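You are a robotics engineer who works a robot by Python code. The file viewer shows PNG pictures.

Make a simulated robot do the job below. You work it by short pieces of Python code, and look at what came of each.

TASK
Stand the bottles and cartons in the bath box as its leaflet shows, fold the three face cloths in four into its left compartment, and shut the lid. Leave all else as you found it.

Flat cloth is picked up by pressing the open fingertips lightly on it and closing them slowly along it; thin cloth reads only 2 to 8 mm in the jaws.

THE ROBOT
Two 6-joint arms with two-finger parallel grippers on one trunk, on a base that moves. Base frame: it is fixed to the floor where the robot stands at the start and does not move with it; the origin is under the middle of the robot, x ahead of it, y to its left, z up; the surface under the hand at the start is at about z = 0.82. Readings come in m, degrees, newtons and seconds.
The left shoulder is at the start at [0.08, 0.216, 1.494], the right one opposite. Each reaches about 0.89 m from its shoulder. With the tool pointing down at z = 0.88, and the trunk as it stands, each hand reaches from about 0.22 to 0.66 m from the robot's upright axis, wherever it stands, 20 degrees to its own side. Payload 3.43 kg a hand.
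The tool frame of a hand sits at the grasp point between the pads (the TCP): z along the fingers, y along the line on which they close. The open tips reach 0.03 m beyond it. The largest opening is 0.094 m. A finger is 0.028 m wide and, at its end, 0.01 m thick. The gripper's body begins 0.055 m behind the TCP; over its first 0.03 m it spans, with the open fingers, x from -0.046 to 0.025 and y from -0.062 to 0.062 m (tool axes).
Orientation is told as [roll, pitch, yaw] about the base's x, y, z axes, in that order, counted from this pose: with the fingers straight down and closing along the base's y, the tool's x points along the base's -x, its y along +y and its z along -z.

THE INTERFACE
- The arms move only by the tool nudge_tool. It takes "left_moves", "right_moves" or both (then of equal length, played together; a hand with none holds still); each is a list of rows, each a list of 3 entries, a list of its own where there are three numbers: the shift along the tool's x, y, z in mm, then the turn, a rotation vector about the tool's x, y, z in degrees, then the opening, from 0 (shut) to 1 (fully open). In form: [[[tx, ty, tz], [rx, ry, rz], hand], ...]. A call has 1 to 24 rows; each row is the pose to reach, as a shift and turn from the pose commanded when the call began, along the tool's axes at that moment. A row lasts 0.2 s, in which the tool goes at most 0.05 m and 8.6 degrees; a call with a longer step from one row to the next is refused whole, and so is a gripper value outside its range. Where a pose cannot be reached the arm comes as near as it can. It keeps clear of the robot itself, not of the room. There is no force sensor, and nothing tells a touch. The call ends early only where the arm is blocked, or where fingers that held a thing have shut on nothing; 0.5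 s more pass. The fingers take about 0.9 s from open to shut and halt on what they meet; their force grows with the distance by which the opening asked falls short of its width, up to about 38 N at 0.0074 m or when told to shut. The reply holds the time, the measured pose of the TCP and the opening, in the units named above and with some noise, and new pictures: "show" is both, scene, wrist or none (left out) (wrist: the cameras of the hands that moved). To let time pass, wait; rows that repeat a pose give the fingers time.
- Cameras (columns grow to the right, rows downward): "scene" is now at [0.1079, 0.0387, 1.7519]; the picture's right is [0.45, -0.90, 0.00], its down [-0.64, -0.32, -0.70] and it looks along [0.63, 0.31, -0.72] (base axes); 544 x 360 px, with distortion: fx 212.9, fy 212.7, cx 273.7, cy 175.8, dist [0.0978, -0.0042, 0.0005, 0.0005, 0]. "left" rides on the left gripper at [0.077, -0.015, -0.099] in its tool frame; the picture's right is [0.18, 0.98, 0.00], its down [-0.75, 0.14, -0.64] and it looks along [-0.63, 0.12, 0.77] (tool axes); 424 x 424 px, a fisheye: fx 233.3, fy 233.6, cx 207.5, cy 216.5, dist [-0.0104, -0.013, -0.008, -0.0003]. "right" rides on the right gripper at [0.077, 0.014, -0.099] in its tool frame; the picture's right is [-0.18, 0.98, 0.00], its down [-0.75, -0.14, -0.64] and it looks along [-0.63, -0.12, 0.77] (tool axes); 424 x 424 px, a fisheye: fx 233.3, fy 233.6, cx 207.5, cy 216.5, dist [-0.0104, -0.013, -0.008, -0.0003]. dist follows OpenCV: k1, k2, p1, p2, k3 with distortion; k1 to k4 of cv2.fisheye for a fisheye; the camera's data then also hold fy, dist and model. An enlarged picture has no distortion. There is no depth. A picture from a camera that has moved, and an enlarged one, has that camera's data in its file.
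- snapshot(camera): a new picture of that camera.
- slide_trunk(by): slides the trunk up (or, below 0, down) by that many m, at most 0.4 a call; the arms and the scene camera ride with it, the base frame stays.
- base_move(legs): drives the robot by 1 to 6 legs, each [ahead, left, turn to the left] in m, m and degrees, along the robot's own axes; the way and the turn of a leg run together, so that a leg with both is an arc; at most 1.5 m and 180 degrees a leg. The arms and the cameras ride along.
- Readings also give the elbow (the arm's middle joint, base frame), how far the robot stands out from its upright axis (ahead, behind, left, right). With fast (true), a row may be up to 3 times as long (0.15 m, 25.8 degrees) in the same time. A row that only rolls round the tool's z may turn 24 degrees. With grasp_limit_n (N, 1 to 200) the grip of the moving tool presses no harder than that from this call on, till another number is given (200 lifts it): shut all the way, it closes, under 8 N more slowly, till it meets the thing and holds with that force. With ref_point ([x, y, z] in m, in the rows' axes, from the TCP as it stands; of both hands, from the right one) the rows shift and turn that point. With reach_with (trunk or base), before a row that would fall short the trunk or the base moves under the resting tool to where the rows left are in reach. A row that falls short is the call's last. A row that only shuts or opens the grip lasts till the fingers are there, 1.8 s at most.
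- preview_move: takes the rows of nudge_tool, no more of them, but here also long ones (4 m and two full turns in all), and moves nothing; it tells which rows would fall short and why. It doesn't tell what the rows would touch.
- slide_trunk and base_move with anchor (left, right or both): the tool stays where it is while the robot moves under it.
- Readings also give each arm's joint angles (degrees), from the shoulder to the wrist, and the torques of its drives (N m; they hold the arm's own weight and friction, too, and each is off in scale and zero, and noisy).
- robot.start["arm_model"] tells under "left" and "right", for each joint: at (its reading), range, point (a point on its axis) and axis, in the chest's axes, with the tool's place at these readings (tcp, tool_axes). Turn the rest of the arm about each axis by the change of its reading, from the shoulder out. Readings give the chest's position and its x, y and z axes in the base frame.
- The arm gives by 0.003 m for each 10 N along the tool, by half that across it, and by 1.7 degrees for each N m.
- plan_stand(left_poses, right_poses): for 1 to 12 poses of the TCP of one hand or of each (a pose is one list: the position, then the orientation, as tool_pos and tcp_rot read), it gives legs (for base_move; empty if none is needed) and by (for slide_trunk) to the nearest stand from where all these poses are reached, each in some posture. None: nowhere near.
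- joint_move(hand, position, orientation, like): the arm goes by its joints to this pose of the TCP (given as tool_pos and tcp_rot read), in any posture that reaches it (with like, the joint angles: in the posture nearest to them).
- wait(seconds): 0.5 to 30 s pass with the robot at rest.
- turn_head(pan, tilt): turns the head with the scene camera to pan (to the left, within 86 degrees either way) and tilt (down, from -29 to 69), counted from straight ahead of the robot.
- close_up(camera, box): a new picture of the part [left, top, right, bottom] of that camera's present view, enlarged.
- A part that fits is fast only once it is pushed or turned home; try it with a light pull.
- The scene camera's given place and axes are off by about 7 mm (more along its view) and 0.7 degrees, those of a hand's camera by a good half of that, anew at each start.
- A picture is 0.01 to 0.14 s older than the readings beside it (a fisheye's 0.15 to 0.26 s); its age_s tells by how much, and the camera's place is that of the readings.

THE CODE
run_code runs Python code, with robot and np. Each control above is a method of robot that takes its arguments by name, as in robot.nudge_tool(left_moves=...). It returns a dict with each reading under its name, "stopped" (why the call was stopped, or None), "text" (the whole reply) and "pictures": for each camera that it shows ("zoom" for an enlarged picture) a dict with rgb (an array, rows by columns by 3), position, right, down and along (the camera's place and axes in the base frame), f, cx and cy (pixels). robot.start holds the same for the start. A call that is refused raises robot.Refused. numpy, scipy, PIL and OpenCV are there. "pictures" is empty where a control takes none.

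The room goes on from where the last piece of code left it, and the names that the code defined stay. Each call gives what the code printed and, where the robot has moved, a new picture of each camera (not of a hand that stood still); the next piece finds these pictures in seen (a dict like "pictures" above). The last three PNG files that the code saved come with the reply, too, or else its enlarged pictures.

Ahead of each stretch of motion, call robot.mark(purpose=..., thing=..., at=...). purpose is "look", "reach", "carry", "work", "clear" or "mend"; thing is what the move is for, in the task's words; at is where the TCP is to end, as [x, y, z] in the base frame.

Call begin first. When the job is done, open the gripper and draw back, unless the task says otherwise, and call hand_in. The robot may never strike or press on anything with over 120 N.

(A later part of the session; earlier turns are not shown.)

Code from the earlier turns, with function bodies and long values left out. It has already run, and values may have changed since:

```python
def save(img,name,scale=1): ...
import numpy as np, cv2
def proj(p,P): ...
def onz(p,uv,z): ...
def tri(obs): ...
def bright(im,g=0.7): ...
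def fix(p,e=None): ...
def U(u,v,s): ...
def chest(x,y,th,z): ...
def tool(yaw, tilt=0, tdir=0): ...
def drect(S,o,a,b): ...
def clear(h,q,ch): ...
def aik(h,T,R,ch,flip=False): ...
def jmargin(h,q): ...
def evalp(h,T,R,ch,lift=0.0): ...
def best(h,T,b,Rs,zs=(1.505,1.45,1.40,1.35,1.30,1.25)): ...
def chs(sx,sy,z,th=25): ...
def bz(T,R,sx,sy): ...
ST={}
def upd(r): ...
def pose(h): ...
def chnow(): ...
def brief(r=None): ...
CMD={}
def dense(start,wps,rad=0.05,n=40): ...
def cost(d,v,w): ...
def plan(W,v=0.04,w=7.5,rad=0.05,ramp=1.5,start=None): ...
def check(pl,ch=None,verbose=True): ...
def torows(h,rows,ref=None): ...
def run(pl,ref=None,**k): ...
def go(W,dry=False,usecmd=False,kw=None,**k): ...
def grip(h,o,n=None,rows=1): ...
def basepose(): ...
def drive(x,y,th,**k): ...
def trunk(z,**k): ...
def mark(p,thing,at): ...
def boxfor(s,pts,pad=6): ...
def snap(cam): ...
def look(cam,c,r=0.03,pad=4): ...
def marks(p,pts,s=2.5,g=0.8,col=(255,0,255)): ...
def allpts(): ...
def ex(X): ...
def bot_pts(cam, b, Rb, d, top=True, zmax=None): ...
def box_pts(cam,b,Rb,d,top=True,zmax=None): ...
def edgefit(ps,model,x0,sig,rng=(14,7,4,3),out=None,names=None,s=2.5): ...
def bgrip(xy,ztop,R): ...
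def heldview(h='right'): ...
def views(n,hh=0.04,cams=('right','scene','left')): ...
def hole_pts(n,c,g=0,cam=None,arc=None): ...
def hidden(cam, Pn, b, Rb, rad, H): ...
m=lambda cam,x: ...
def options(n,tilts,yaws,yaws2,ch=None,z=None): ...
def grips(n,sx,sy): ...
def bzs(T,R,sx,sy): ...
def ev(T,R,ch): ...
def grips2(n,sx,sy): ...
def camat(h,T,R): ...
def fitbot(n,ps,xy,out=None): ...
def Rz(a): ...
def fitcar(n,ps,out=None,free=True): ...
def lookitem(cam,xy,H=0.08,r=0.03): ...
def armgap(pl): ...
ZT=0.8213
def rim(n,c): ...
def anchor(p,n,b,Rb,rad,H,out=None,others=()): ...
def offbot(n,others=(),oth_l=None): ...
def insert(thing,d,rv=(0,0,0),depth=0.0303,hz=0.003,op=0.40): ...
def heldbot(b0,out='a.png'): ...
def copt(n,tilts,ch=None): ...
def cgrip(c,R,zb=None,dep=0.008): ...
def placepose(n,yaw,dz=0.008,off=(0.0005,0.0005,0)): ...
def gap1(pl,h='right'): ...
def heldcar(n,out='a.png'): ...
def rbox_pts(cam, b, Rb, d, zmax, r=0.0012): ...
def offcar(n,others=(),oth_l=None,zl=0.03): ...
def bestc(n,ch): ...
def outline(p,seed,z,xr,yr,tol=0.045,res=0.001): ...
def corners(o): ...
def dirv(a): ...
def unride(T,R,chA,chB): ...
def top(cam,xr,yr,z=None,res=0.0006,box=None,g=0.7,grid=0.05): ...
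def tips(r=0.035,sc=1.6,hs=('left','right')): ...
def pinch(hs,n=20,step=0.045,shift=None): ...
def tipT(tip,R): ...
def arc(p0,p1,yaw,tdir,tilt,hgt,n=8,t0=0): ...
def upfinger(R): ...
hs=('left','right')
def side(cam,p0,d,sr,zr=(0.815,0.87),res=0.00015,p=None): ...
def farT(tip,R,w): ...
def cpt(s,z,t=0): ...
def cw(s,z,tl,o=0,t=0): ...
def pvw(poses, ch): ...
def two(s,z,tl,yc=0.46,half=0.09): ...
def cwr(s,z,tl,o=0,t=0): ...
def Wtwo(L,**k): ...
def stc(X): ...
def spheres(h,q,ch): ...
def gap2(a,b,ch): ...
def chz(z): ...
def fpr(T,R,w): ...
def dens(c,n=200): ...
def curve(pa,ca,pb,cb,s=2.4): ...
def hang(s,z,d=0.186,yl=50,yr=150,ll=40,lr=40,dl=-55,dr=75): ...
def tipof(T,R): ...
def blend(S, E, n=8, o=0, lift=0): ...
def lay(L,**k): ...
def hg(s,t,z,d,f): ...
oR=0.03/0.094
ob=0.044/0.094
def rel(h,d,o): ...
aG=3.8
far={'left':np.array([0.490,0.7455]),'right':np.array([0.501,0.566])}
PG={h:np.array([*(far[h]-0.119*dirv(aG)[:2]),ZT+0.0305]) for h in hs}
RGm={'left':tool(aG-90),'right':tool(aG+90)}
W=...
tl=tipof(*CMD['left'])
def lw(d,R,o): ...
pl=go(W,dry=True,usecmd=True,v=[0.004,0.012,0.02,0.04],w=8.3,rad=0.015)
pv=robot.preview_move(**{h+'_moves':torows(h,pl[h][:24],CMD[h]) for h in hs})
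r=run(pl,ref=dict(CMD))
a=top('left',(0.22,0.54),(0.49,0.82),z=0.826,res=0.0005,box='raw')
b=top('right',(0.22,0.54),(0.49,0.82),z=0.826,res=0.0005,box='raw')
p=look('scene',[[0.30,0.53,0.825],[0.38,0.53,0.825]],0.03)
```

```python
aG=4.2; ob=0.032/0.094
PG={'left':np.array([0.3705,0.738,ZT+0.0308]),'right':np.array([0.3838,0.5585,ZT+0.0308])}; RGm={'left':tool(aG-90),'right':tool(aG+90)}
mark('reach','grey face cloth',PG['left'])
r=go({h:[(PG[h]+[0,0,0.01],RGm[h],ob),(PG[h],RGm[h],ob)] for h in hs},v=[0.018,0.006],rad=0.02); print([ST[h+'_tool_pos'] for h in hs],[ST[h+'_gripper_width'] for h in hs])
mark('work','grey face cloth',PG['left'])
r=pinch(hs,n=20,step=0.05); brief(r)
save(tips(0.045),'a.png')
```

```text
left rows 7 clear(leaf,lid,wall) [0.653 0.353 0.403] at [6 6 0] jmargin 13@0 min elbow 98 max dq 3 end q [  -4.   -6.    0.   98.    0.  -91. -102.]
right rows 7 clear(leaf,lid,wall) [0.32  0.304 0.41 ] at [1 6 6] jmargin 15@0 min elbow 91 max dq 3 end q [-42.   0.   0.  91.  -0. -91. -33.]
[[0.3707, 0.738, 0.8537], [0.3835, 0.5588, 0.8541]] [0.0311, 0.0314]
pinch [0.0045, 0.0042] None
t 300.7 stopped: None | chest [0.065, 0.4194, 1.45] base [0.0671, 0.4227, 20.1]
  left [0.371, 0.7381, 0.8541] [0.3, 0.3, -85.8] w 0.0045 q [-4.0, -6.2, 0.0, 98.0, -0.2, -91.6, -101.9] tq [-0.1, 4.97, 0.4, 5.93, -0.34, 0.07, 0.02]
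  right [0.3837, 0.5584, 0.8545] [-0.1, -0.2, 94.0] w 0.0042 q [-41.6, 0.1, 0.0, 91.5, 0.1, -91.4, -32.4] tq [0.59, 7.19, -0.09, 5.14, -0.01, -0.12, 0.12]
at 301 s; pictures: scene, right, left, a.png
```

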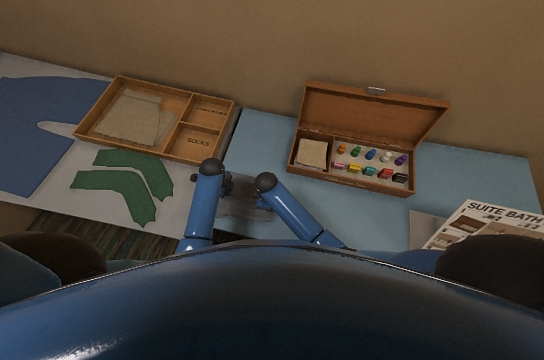

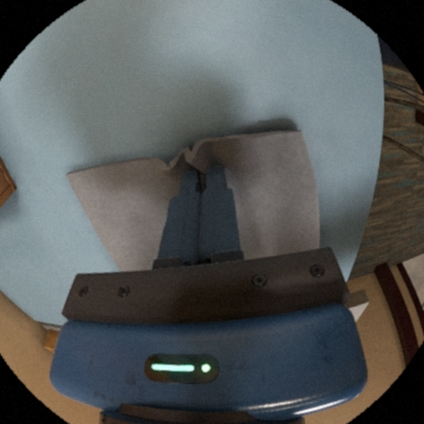

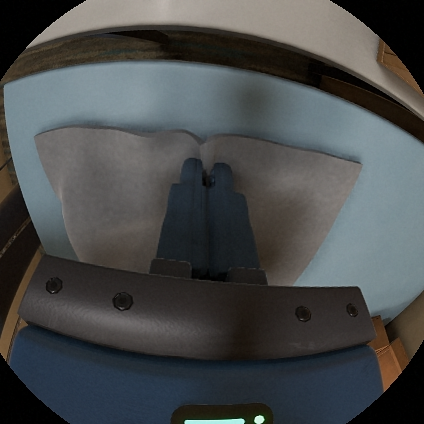

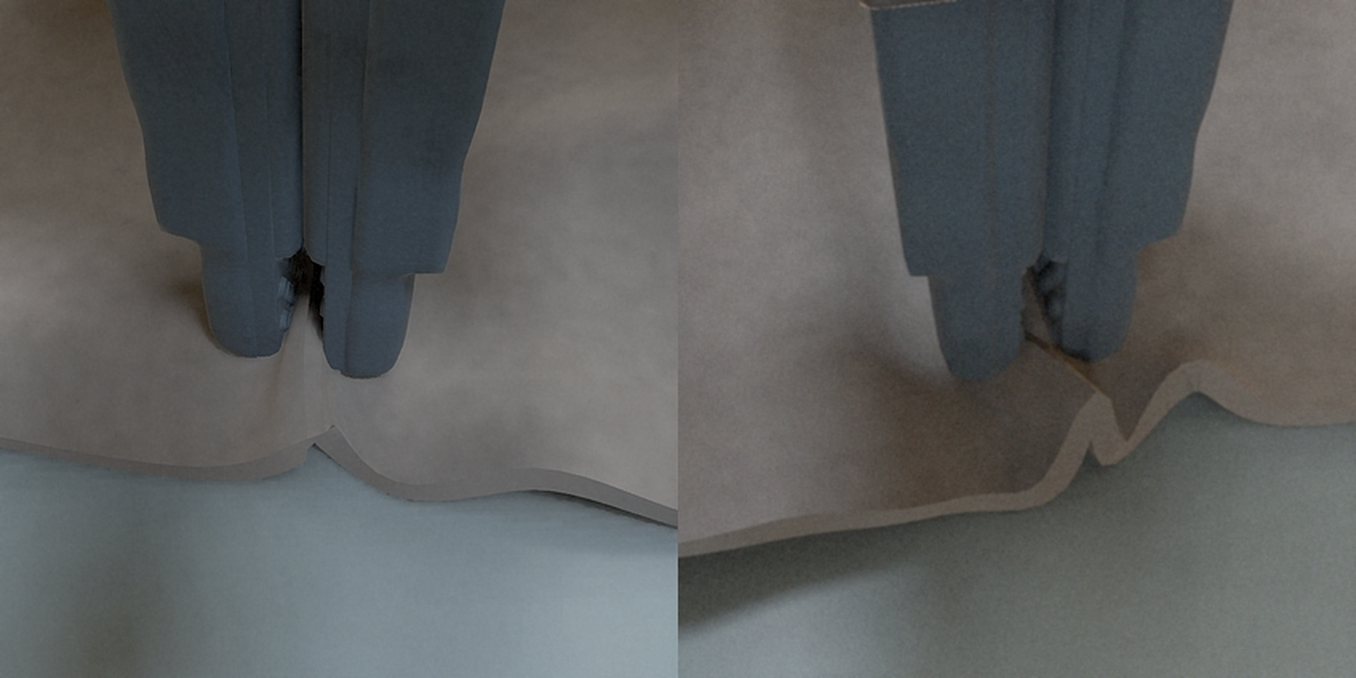

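```python
CG=(PG['left']+PG['right'])/2; CG[2]=0
def twoG(s,z,tl,t=0,half=0.09):
    c=CG+dirv(aG)*s+dirv(aG+90)*t+[0,0,z]; return {h:(tipT(c+dirv(aG+90)*sg*half,tool(aG-90*sg,tl,aG)),tool(aG-90*sg,tl,aG)) for h,sg in(('left',1),('right',-1))}
def WG(L): return {h:[(*twoG(s,z,tl,t)[h],o) for s,z,tl,t,o in L] for h in hs}
pl=go(WG([(0,0.87,1,0,0),(0.012,0.945,8,0,0),(0.05,0.968,10,0.006,0)]),dry=True,usecmd=True,v=[0.016,0.02,0.025],w=8,rad=0.025); assert check(pl,verbose=False)
pv=robot.preview_move(**{h+'_moves':torows(h,pl[h],CMD[h]) for h in hs}); print(pv['text']); assert 'short' not in pv['text']
r=run(pl,ref=dict(CMD)); brief(r)
L=[]
for h in hs:
    T,R=pose(h); p=look(h,[T+[0,0,-0.15],T+[0,0,-0.03]],0.055); L.append(np.rot90(bright(p['rgb'],.7),2))
save(np.hstack(L),'a.png',1.6)
c=CG+dirv(aG)*0.05; p=look('scene',[c+[0,0,0.83],c+[0,0,0.97]],0.14); save(bright(p['rgb'],.7),'b.png',2.4)
```

```text
left rows 10 clear(leaf,lid,wall) [0.653 0.346 0.357] at [0 9 9] jmargin 8@9 min elbow 99 max dq 4 end q [  -3.   -1.    0.  119.    2. -107. -102.]
right rows 10 clear(leaf,lid,wall) [0.321 0.277 0.364] at [2 9 9] jmargin 4@9 min elbow 92 max dq 4 end q [ -41.    5.    0.  112.   -9. -111.  -37.]
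every row is in reach
t 303.2 stopped: None | chest [0.0656, 0.42, 1.45] base [0.0671, 0.4227, 20.1]
  left [0.4144, 0.7473, 0.9976] [10.1, -0.1, -85.8] w 0.0045 q [-3.1, -1.6, 0.0, 118.9, 2.4, -107.4, -101.9] tq [-0.1, 8.37, 0.49, 7.15, -0.02, 0.34, 0.01]
  right [0.4283, 0.5679, 0.9973] [-9.9, 0.3, 94.2] w 0.0042 q [-40.9, 4.7, 0.0, 111.6, -9.0, -110.8, -36.9] tq [-0.25, 11.17, 0.32, 7.5, -0.25, 0.26, 0.0]
at 305 s; pictures: scene, right, left, a.png, b.png
```

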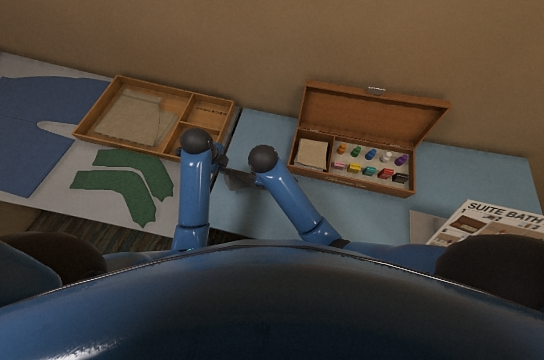

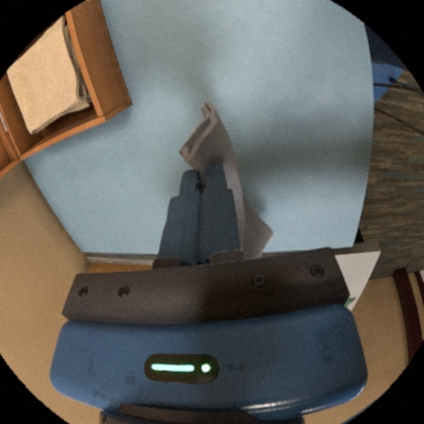

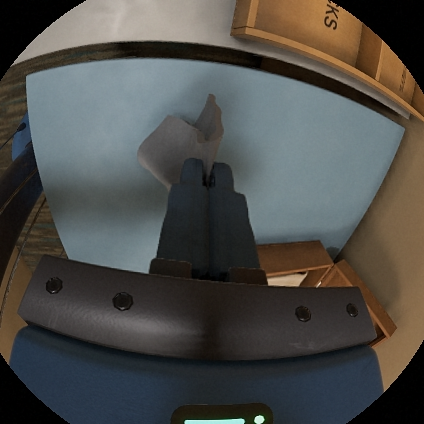

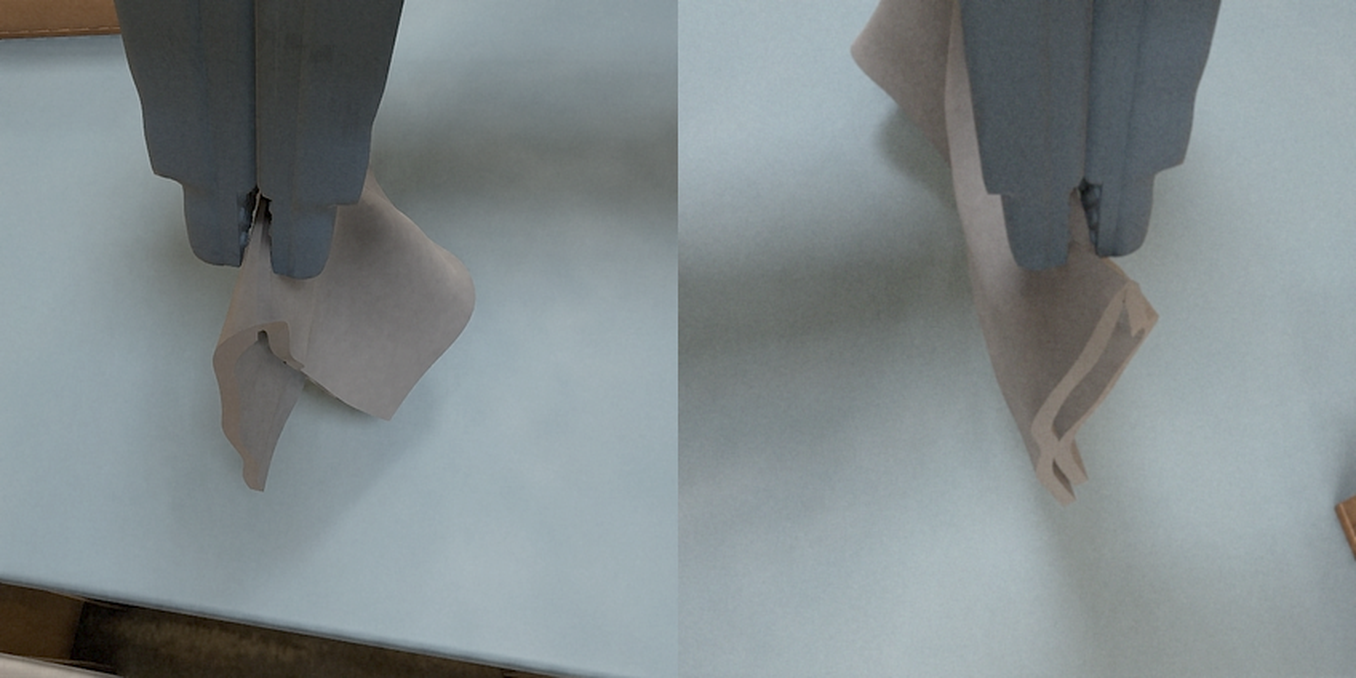

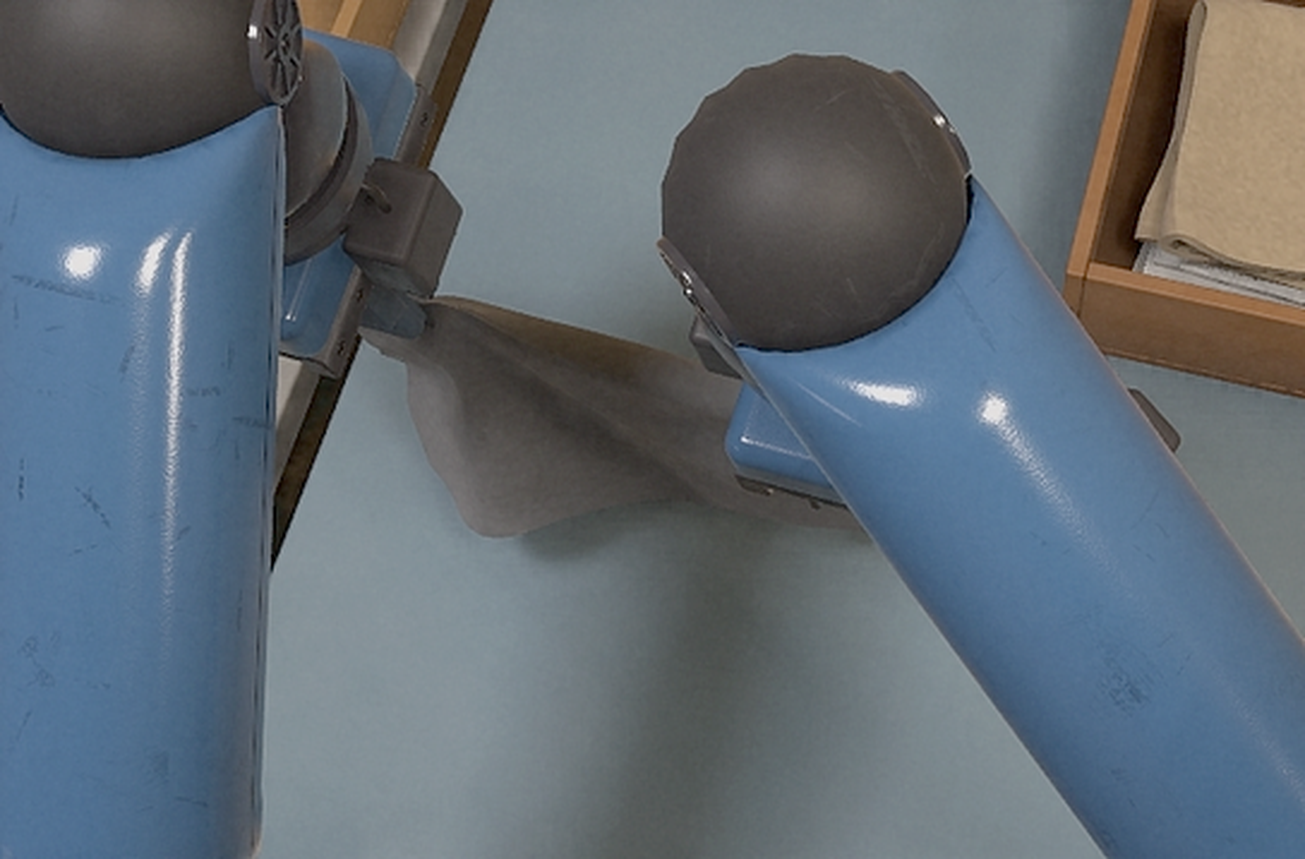

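```python
M={}
for h in hs:
    T,R=pose(h); M[h]=look(h,[T+[0,0,-0.15],T+[0,0,-0.03]],0.055); save(bright(M[h]['rgb'],.7),h+'.png',2)
M['scene']=look('scene',[c+[0,0,0.83],c+[0,0,0.97]],0.14); save(bright(M['scene']['rgb'],.6),'b.png',2.4)
```

```text
at 305 s; pictures: left.png, right.png, b.png
```

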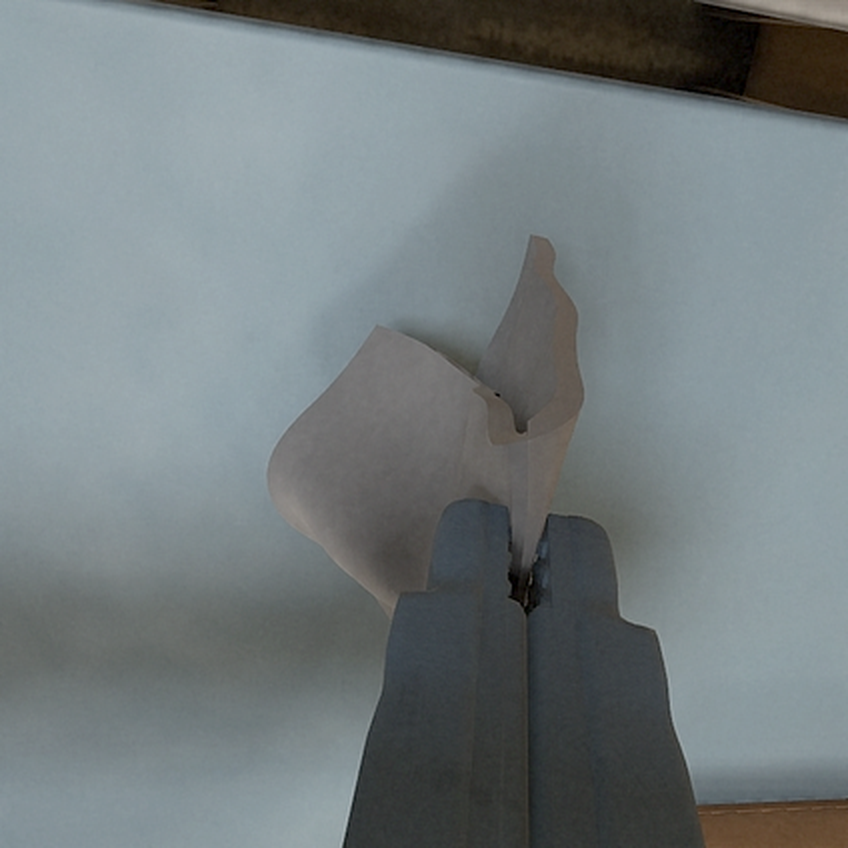

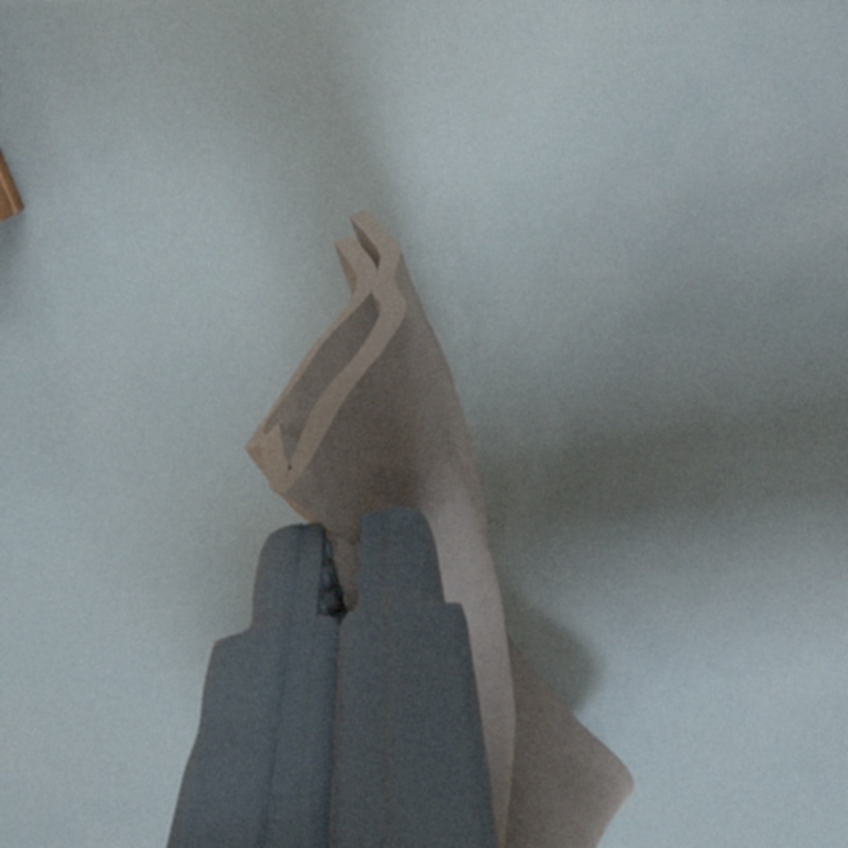

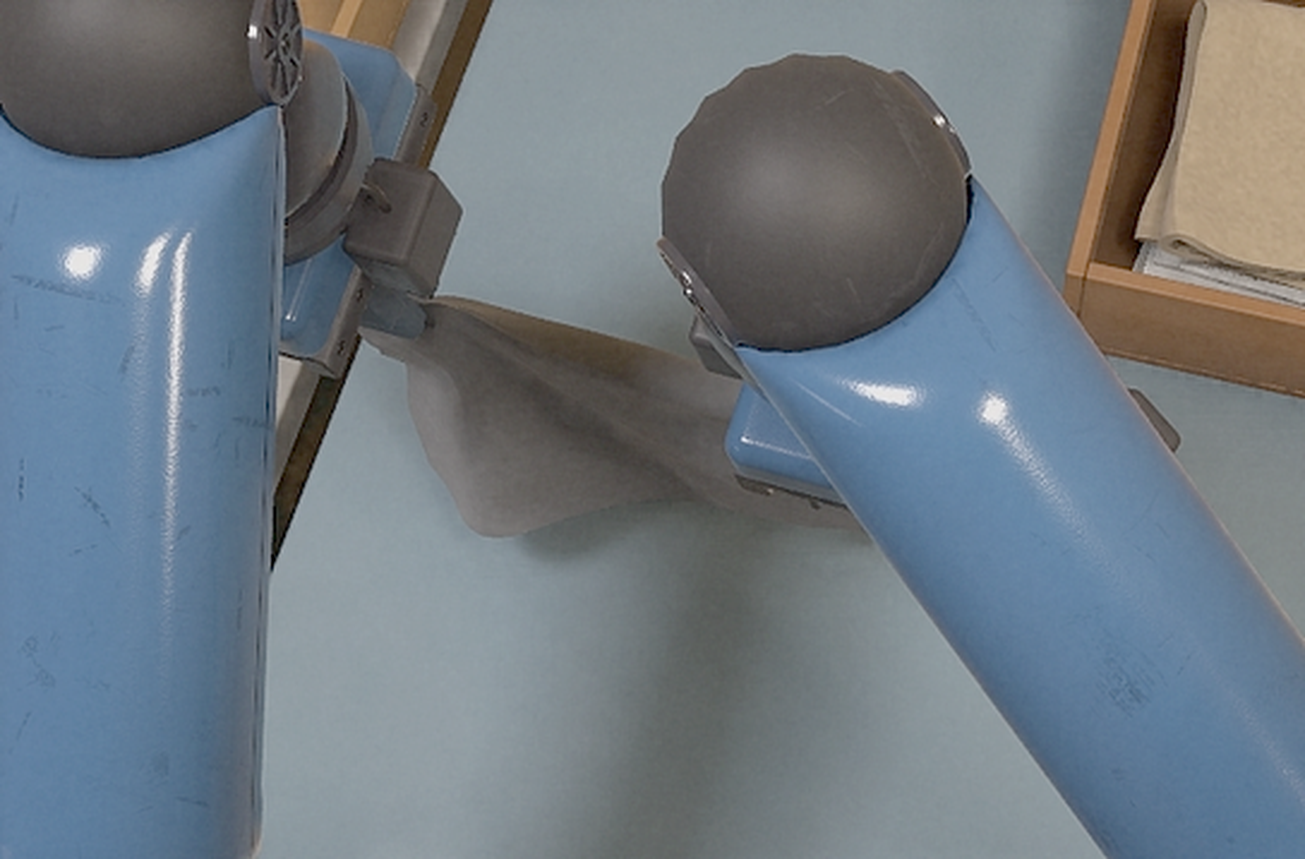

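```python
ml,mr,ms=fix(M['left']),fix(M['right']),fix(M['scene'])
def stg(X): d=X-CG; return np.round([d@dirv(aG),d@dirv(aG+90),X[2]],3)
X,e=tri([(ml,U(268,475,2)),(mr,U(633,785,2)),(ms,U(485,535,2.4))]); print('bulge',stg(X),e)
for zz in(0.84,0.85,0.86,0.87,0.89):
    print(zz,'A',stg(onz(ml,U(378,326,2),zz)),proj(ms,onz(ml,U(378,326,2),zz)[None]).round(0)*2.4,'C',stg(onz(ml,U(538,236,2),zz)),'B',stg(onz(mr,U(360,213,2),zz)),'D',stg(onz(mr,U(343,240,2),zz)))
for u_ in[(560,522),(620,505),(680,498),(740,510),(820,525)]: print([stg(onz(ms,U(*u_,2.4),zz)) for zz in(0.85,0.87)])
```

```text
bulge [0.004 0.063 0.868] [0.2, 0.5, 0.4]
0.84 A [0.032 0.097 0.84 ] [[441.6 472.8]] C [0.073 0.125 0.84 ] B [ 0.069 -0.113  0.84 ] D [ 0.074 -0.108  0.84 ]
0.85 A [0.032 0.1   0.85 ] [[432.  463.2]] C [0.071 0.127 0.85 ] B [ 0.066 -0.115  0.85 ] D [ 0.072 -0.11   0.85 ]
0.86 A [0.031 0.102 0.86 ] [[417.6 453.6]] C [0.068 0.129 0.86 ] B [ 0.064 -0.117  0.86 ] D [ 0.069 -0.112  0.86 ]
0.87 A [0.03  0.105 0.87 ] [[405.6 441.6]] C [0.066 0.13  0.87 ] B [ 0.062 -0.119  0.87 ] D [ 0.067 -0.114  0.87 ]
0.89 A [0.029 0.111 0.89 ] [[381.6 422.4]] C [0.062 0.134 0.89 ] B [ 0.057 -0.123  0.89 ] D [ 0.062 -0.119  0.89 ]
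[array([0.023, 0.041, 0.85 ]), array([0.016, 0.036, 0.87 ])]
[array([0.036, 0.021, 0.85 ]), array([0.03 , 0.016, 0.87 ])]
[array([ 0.046, -0.001,  0.85 ]), array([ 0.039, -0.006,  0.87 ])]
[array([ 0.048, -0.026,  0.85 ]), array([ 0.041, -0.03 ,  0.87 ])]
[array([ 0.051, -0.059,  0.85 ]), array([ 0.044, -0.062,  0.87 ])]
at 305 s; pictures: none, as the robot has not moved
```

```python
L=[(0.17,0.972,10,0.022,0),(0.285,0.962,10,0.022,0),(0.255,0.928,12,0.022,0),(0.15,0.900,17,0.018,0)]
pl=go(WG(L),dry=True,usecmd=True,v=[0.04,0.035,0.02,0.022],w=8,rad=0.025); assert check(pl,verbose=False); print(armgap(pl))
pv=robot.preview_move(**{h+'_moves':torows(h,pl[h],CMD[h]) for h in hs}); print(pv['text']); assert 'short' not in pv['text']
pe=twoG(0.055,0.836,25,0.012); print(robot.preview_move(**{h+'_moves':torows(h,[(*pe[h],0)],CMD[h]) for h in hs})['text'])
mark('work','grey face cloth',pe['left'][0])
r=run(pl,ref=dict(CMD)); brief(r)
L=[]
for h in hs:
    T,R=pose(h); p=look(h,[T+[0.07,0,-0.10],T+[0,0,-0.03]],0.055); L.append(np.rot90(bright(p['rgb'],.7),2))
save(np.hstack(L),'a.png',1.6)
c=CG+dirv(aG)*0.18; p=look('scene',[c+[0,0,0.83],c+[0,0,0.9]],0.14); save(bright(p['rgb'],.7),'b.png',2.4)
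```

```text
left rows 15 clear(leaf,lid,wall) [0.662 0.217 0.132] at [0 6 6] jmargin 8@0 min elbow 67 max dq 11 end q [  -4.    7.    0.   95.    4.  -85. -102.]
right rows 15 clear(leaf,lid,wall) [0.334 0.076 0.14 ] at [0 6 6] jmargin 5@0 min elbow 72 max dq 8 end q [-34.  10.   0.  91. -13. -90. -42.]
(np.float64(0.016), 6)
every row is in reach
every row is in reach
t 308.3 stopped: None | chest [0.066, 0.4201, 1.45] base [0.0671, 0.4227, 20.1]
  left [0.5102, 0.7661, 0.9295] [17.1, 0.2, -86.0] w 0.0045 q [-3.9, 7.0, 0.0, 95.2, 3.3, -85.4, -101.9] tq [-0.22, 12.06, 0.24, 7.69, -0.1, 0.32, 0.02]
  right [0.5238, 0.586, 0.9281] [-16.4, 0.2, 94.2] w 0.0042 q [-33.3, 10.4, 0.0, 90.7, -12.4, -90.3, -42.2] tq [0.64, 13.53, 0.22, 7.56, -0.27, 0.42, 0.09]
at 308 s; pictures: scene, right, left, a.png, b.png
```

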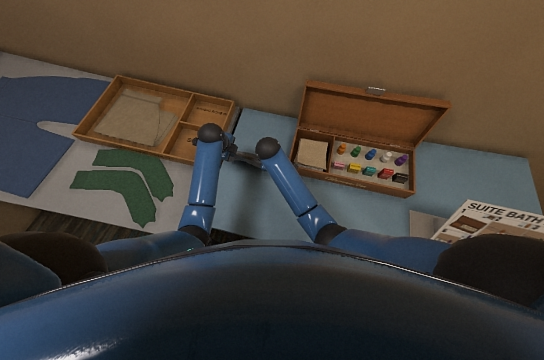

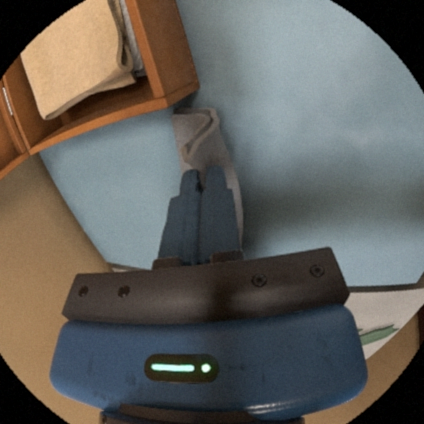

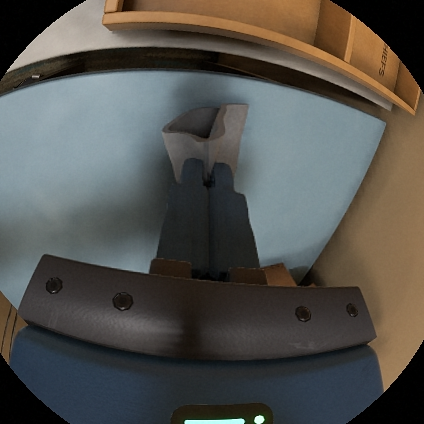

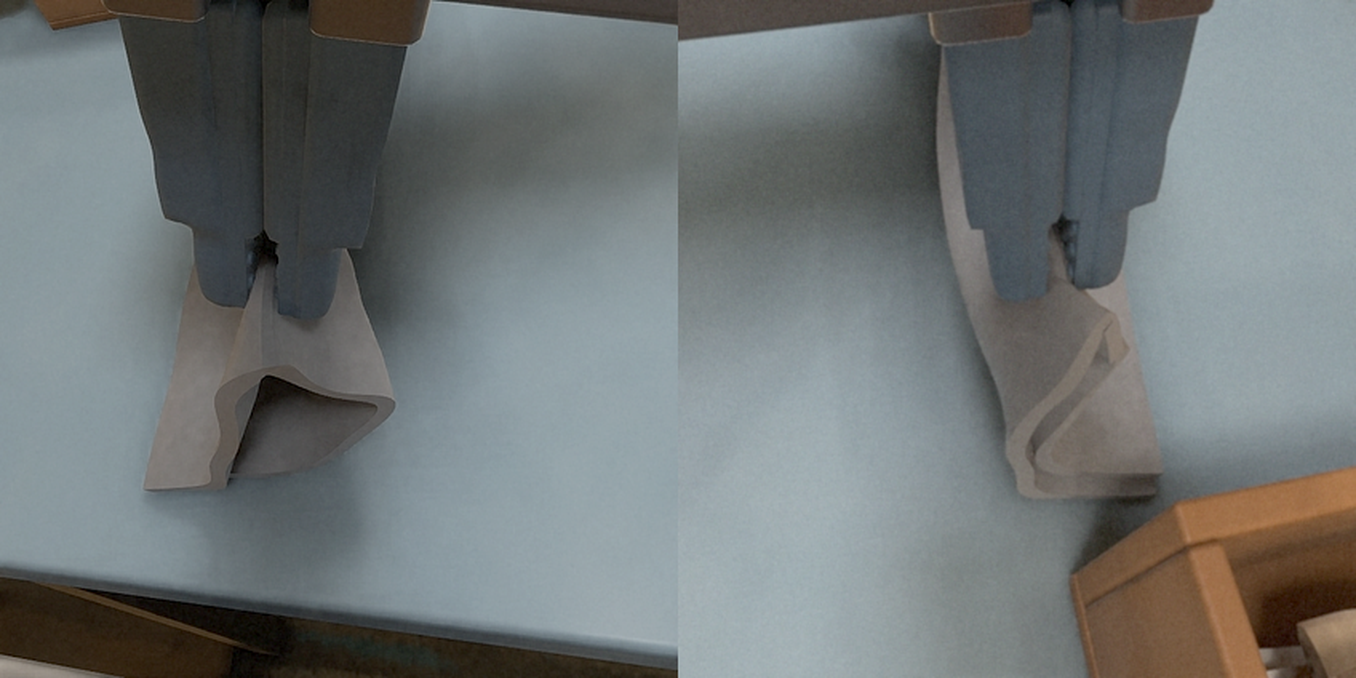

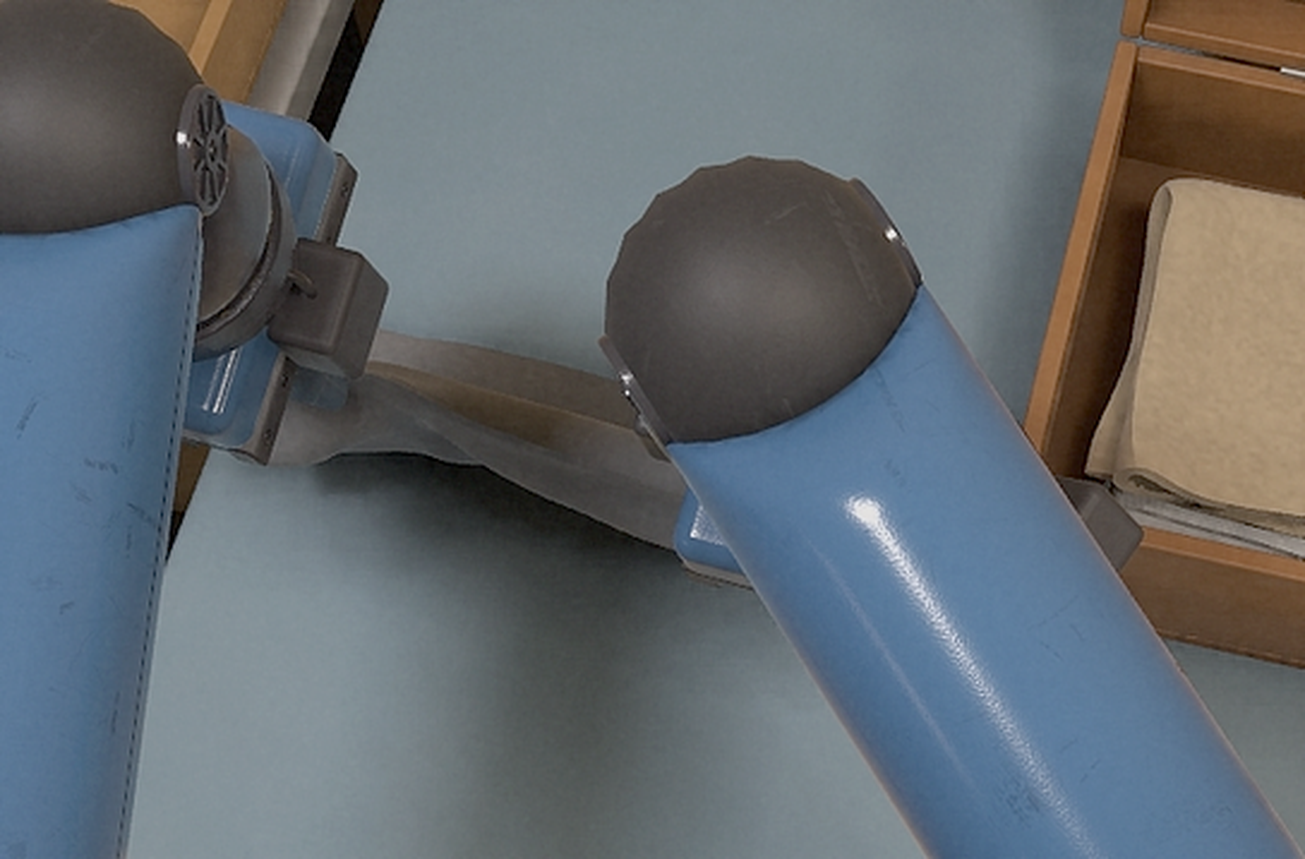

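```python
L=[(0.095,0.880,20,0.015,0),(0.055,0.850,23,0.013,0),(0.032,0.836,24,0.012,0)]
pl=go(WG(L),dry=True,usecmd=True,v=[0.02,0.018,0.014],w=8,rad=0.02); assert check(pl,verbose=False)
pv=robot.preview_move(**{h+'_moves':torows(h,pl[h],CMD[h]) for h in hs}); print(pv['text']); assert 'short' not in pv['text']
r=run(pl,ref=dict(CMD)); brief(r)
L=[]
for h in hs:
    T,R=pose(h); p=look(h,[T+[0.12,0,-0.04],T+[0,0,-0.03]],0.04); L.append(np.rot90(bright(p['rgb'],.7),2))
save(np.hstack(L),'a.png',1.6)
save(top('scene',(0.33,0.60),(0.50,0.86),z=0.829,res=0.0004),'b.png')
```

```text
left rows 10 clear(leaf,lid,wall) [0.666 0.277 0.265] at [4 0 0] jmargin 30@0 min elbow 96 max dq 3 end q [   2.  -15.    0.  105.    8.  -67. -109.]
right rows 10 clear(leaf,lid,wall) [0.318 0.174 0.272] at [9 0 0] jmargin 25@0 min elbow 92 max dq 3 end q [-52.  -3.   0.  93. -22. -81. -21.]
every row is in reach
t 310.9 stopped: None | chest [0.0658, 0.42, 1.45] base [0.0671, 0.4227, 20.1]
  left [0.3899, 0.7513, 0.8636] [24.1, 0.4, -85.7] w 0.0045 q [1.3, -15.3, 0.0, 104.8, 7.1, -66.5, -108.6] tq [-0.71, 3.86, 0.21, 7.59, -0.04, 0.59, 0.1]
  right [0.4021, 0.5711, 0.8635] [-23.9, 0.0, 94.1] w 0.0042 q [-51.9, -2.8, 0.0, 93.2, -22.3, -81.5, -20.6] tq [-0.7, 9.26, -0.18, 7.67, -0.44, 0.2, 0.08]
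at 311 s; pictures: scene, right, left, a.png, b.png
```

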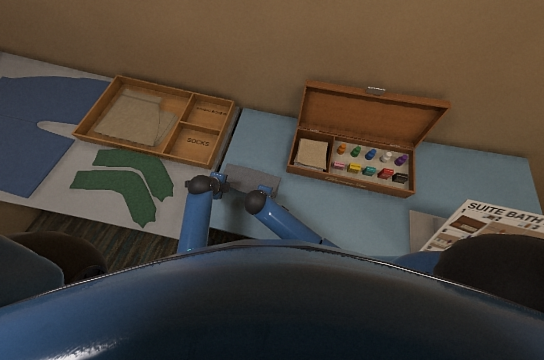

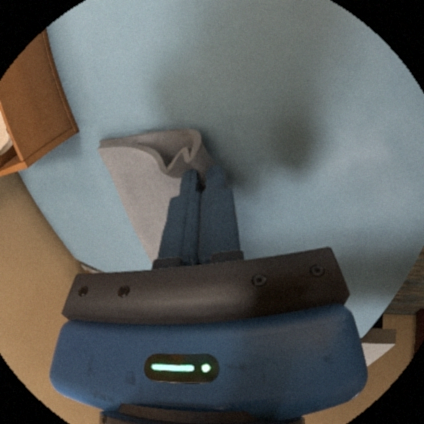

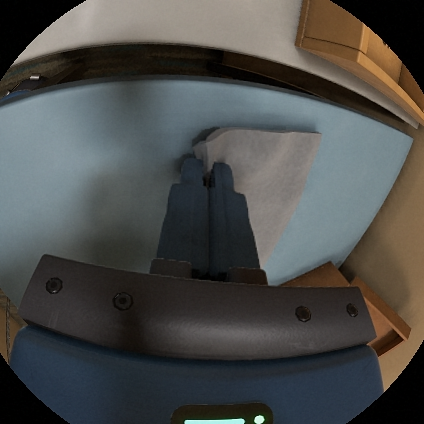

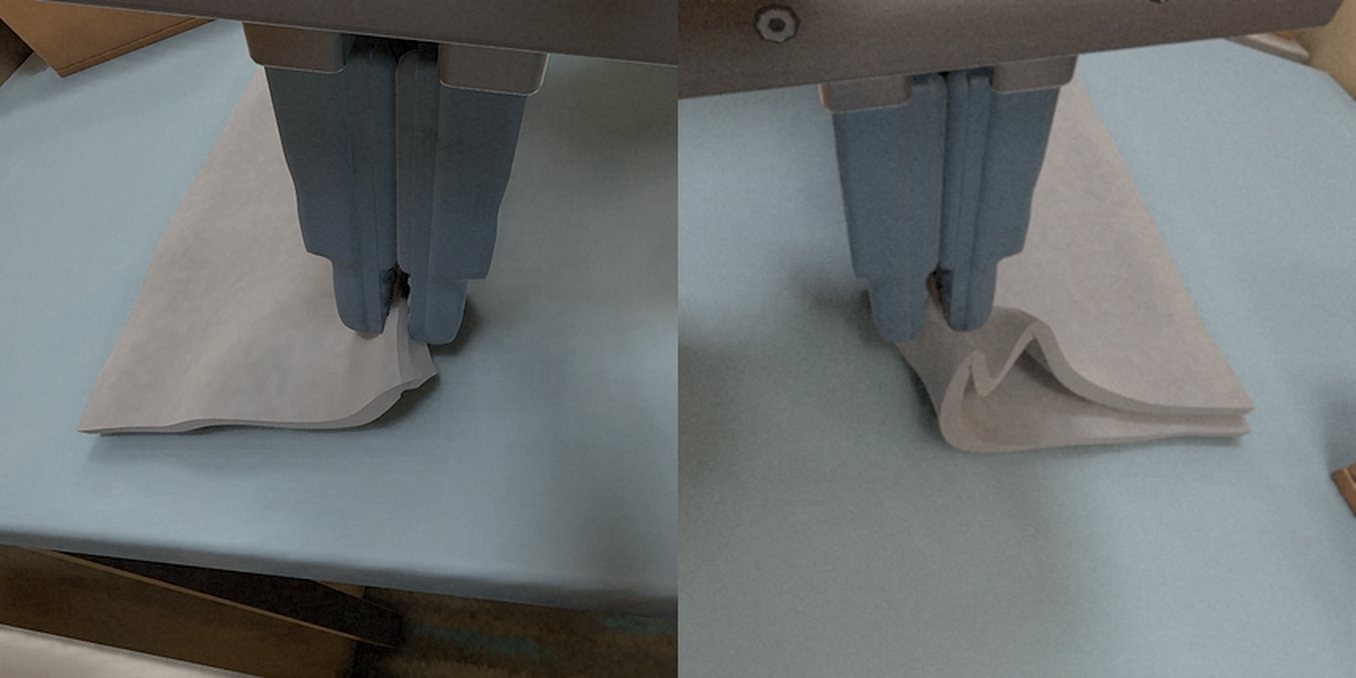

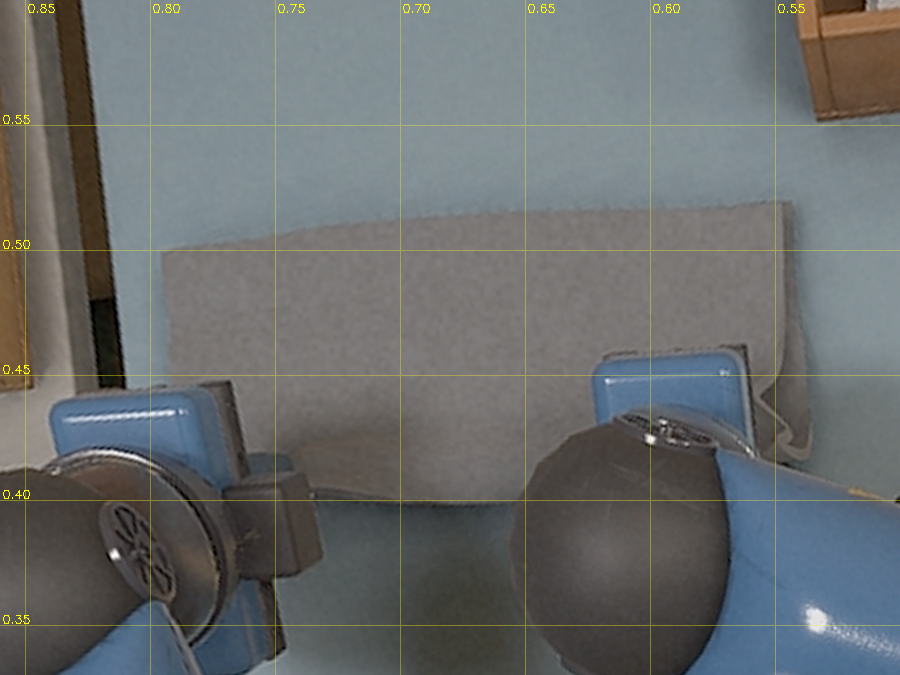

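```python
W=WG([(0.027,0.837,18,0.012,0.022/0.094),(0.004,0.843,8,0.012,0.022/0.094),(0.008,0.885,6,0.012,0.03/0.094)])
ow=0.058/0.094; PW=np.array([0.452,0.668,ZT+0.034])
W['left'].append((np.array([0.41,0.885,0.955]),tool(-75,10,20),0.045/0.094))
W['right'].append((PW+[0,0,0.05],tool(aG),ow))
pl=go(W,dry=True,usecmd=True,v=[0.004,0.009,0.025,0.04],w=8,rad=0.02); print(armgap(pl)); assert check(pl,verbose=False)
pv=robot.preview_move(**{h+'_moves':torows(h,pl[h],CMD[h]) for h in hs}); print(pv['text']); assert 'short' not in pv['text'] and armgap(pl)[0]>0.01
mark('clear','grey face cloth',W['right'][-1][0])
r=run(pl,ref=dict(CMD)); brief(r)
a=top('scene',(0.35,0.57),(0.50,0.84),z=0.829,res=0.0005); b=top('right',(0.35,0.57),(0.50,0.84),z=0.829,res=0.0005,box='raw')
save(np.hstack([a,b]),'b.png')
p=look('right',[[0.40,0.55,0.83],[0.50,0.55,0.83]],0.04); save(np.rot90(bright(p['rgb'],.7),2),'a.png',2)
```

```text
left rows 18 clear(leaf,lid,wall) [0.667 0.355 0.346] at [ 3  0 17] jmargin 16@16 min elbow 103 max dq 6 end q [  16.    5.    0.  103.    3.  -99. -110.]
right rows 18 clear(leaf,lid,wall) [0.319 0.272 0.313] at [ 0 17 17] jmargin 16@7 min elbow 73 max dq 8 end q [-41.  21.   0.  73.  -0. -94.  57.]
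(np.float64(0.016), 4)
every row is in reach
t 314.9 stopped: None | chest [0.066, 0.4203, 1.45] base [0.0671, 0.4227, 20.1]
  left [0.4098, 0.8854, 0.955] [9.9, 0.7, -75.0] w 0.0434 q [15.8, 5.0, 0.0, 103.4, 2.9, -98.8, -110.2] tq [-0.31, 10.03, 0.51, 7.13, -0.02, 0.25, -0.03]
  right [0.4521, 0.6679, 0.9047] [-0.4, 0.0, 4.1] w 0.0582 q [-40.7, 21.4, 0.0, 72.4, -0.2, -94.1, 56.7] tq [-0.36, 16.21, 0.46, 7.13, 0.02, 0.22, 0.03]
at 315 s; pictures: scene, right, left, b.png, a.png
```

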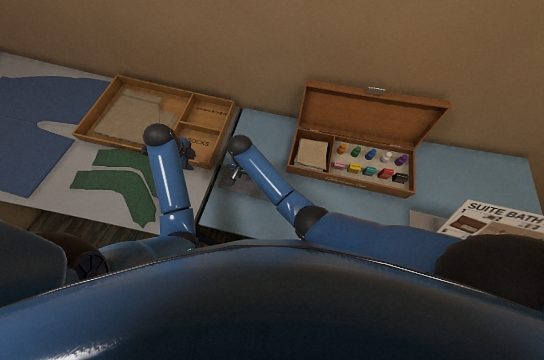

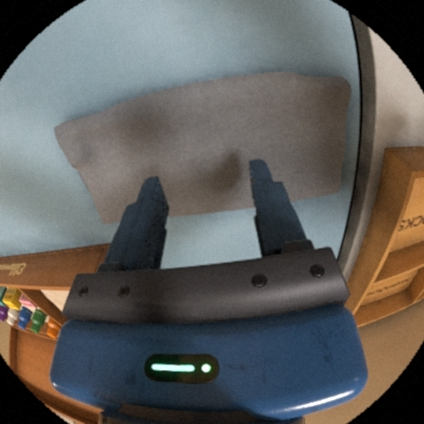

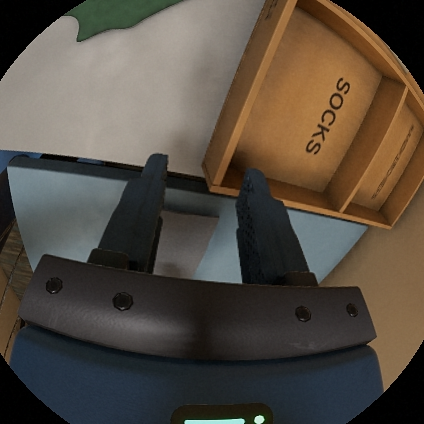

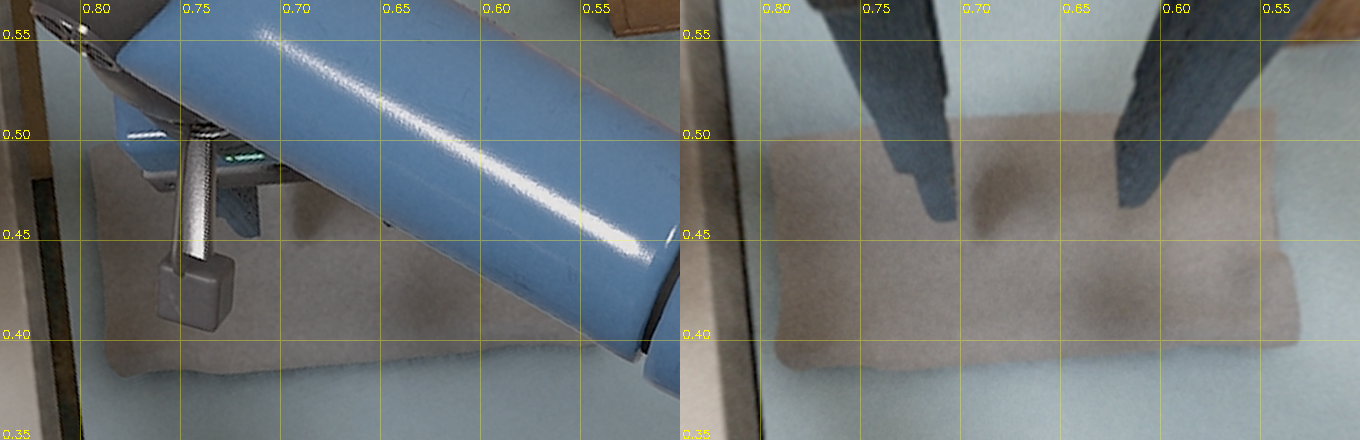

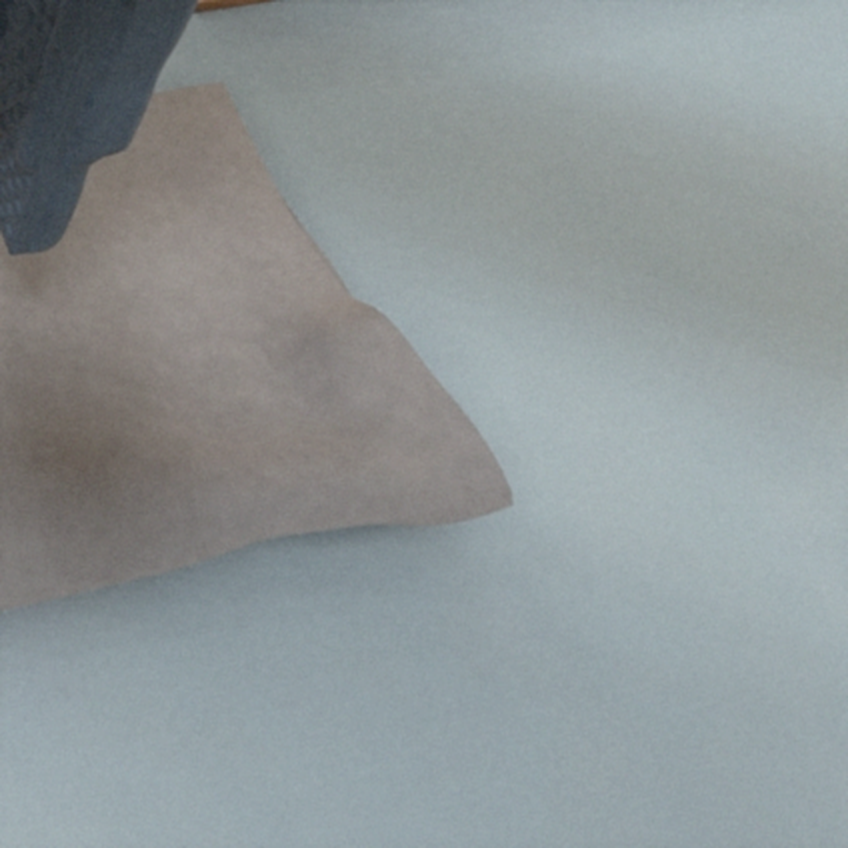

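```python
PW=np.array([0.451,0.666,ZT+0.0343]); RW=tool(3.2)
mark('reach','grey face cloth',PW)
r=go({'right':[(PW+[0,0,0.008],RW,ow),(PW,RW,ow)]},usecmd=True,v=[0.02,0.006],rad=0.02); print(ST['right_tool_pos'])
mark('work','grey face cloth',PW)
r=pinch(['right'],n=20,step=0.06)
if r['stopped']: CMD['right']=pose('right'); r=grip('right',0,20,rows=3)
p=look('right',[[0.39,0.666,0.83],[0.47,0.666,0.84]],0.04); save(np.rot90(bright(p['rgb'],.7),2),'a.png',2)
p=look('left',[[0.40,0.70,0.83],[0.52,0.70,0.84]],0.04); save(np.rot90(bright(p['rgb'],.7),2),'b.png',2)
brief(r)
```

```text
right rows 6 clear(leaf,lid,wall) [0.382 0.26  0.313] at [0 5 0] jmargin 22@0 min elbow 62 max dq 3 end q [-41.  22.   0.  62.  -0. -84.  58.]
[0.4513, 0.6657, 0.8576]
pinch [0.0098] None
t 325.4 stopped: None | chest [0.0648, 0.4196, 1.45] base [0.0671, 0.4227, 20.1]
  left [0.4089, 0.8849, 0.9555] [10.0, 0.8, -75.0] w 0.0434 q [15.8, 5.0, 0.0, 103.4, 2.9, -98.7, -110.2] tq [-0.57, 10.62, 0.45, 7.16, 0.07, 0.2, 0.01]
  right [0.4515, 0.6657, 0.8581] [0.1, 0.0, 3.1] w 0.0098 q [-40.5, 22.0, 0.0, 63.0, 0.1, -84.9, 57.4] tq [0.3, 13.27, -0.21, 4.92, 0.02, 0.23, -0.03]
at 326 s; pictures: scene, right, a.png, b.png
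```

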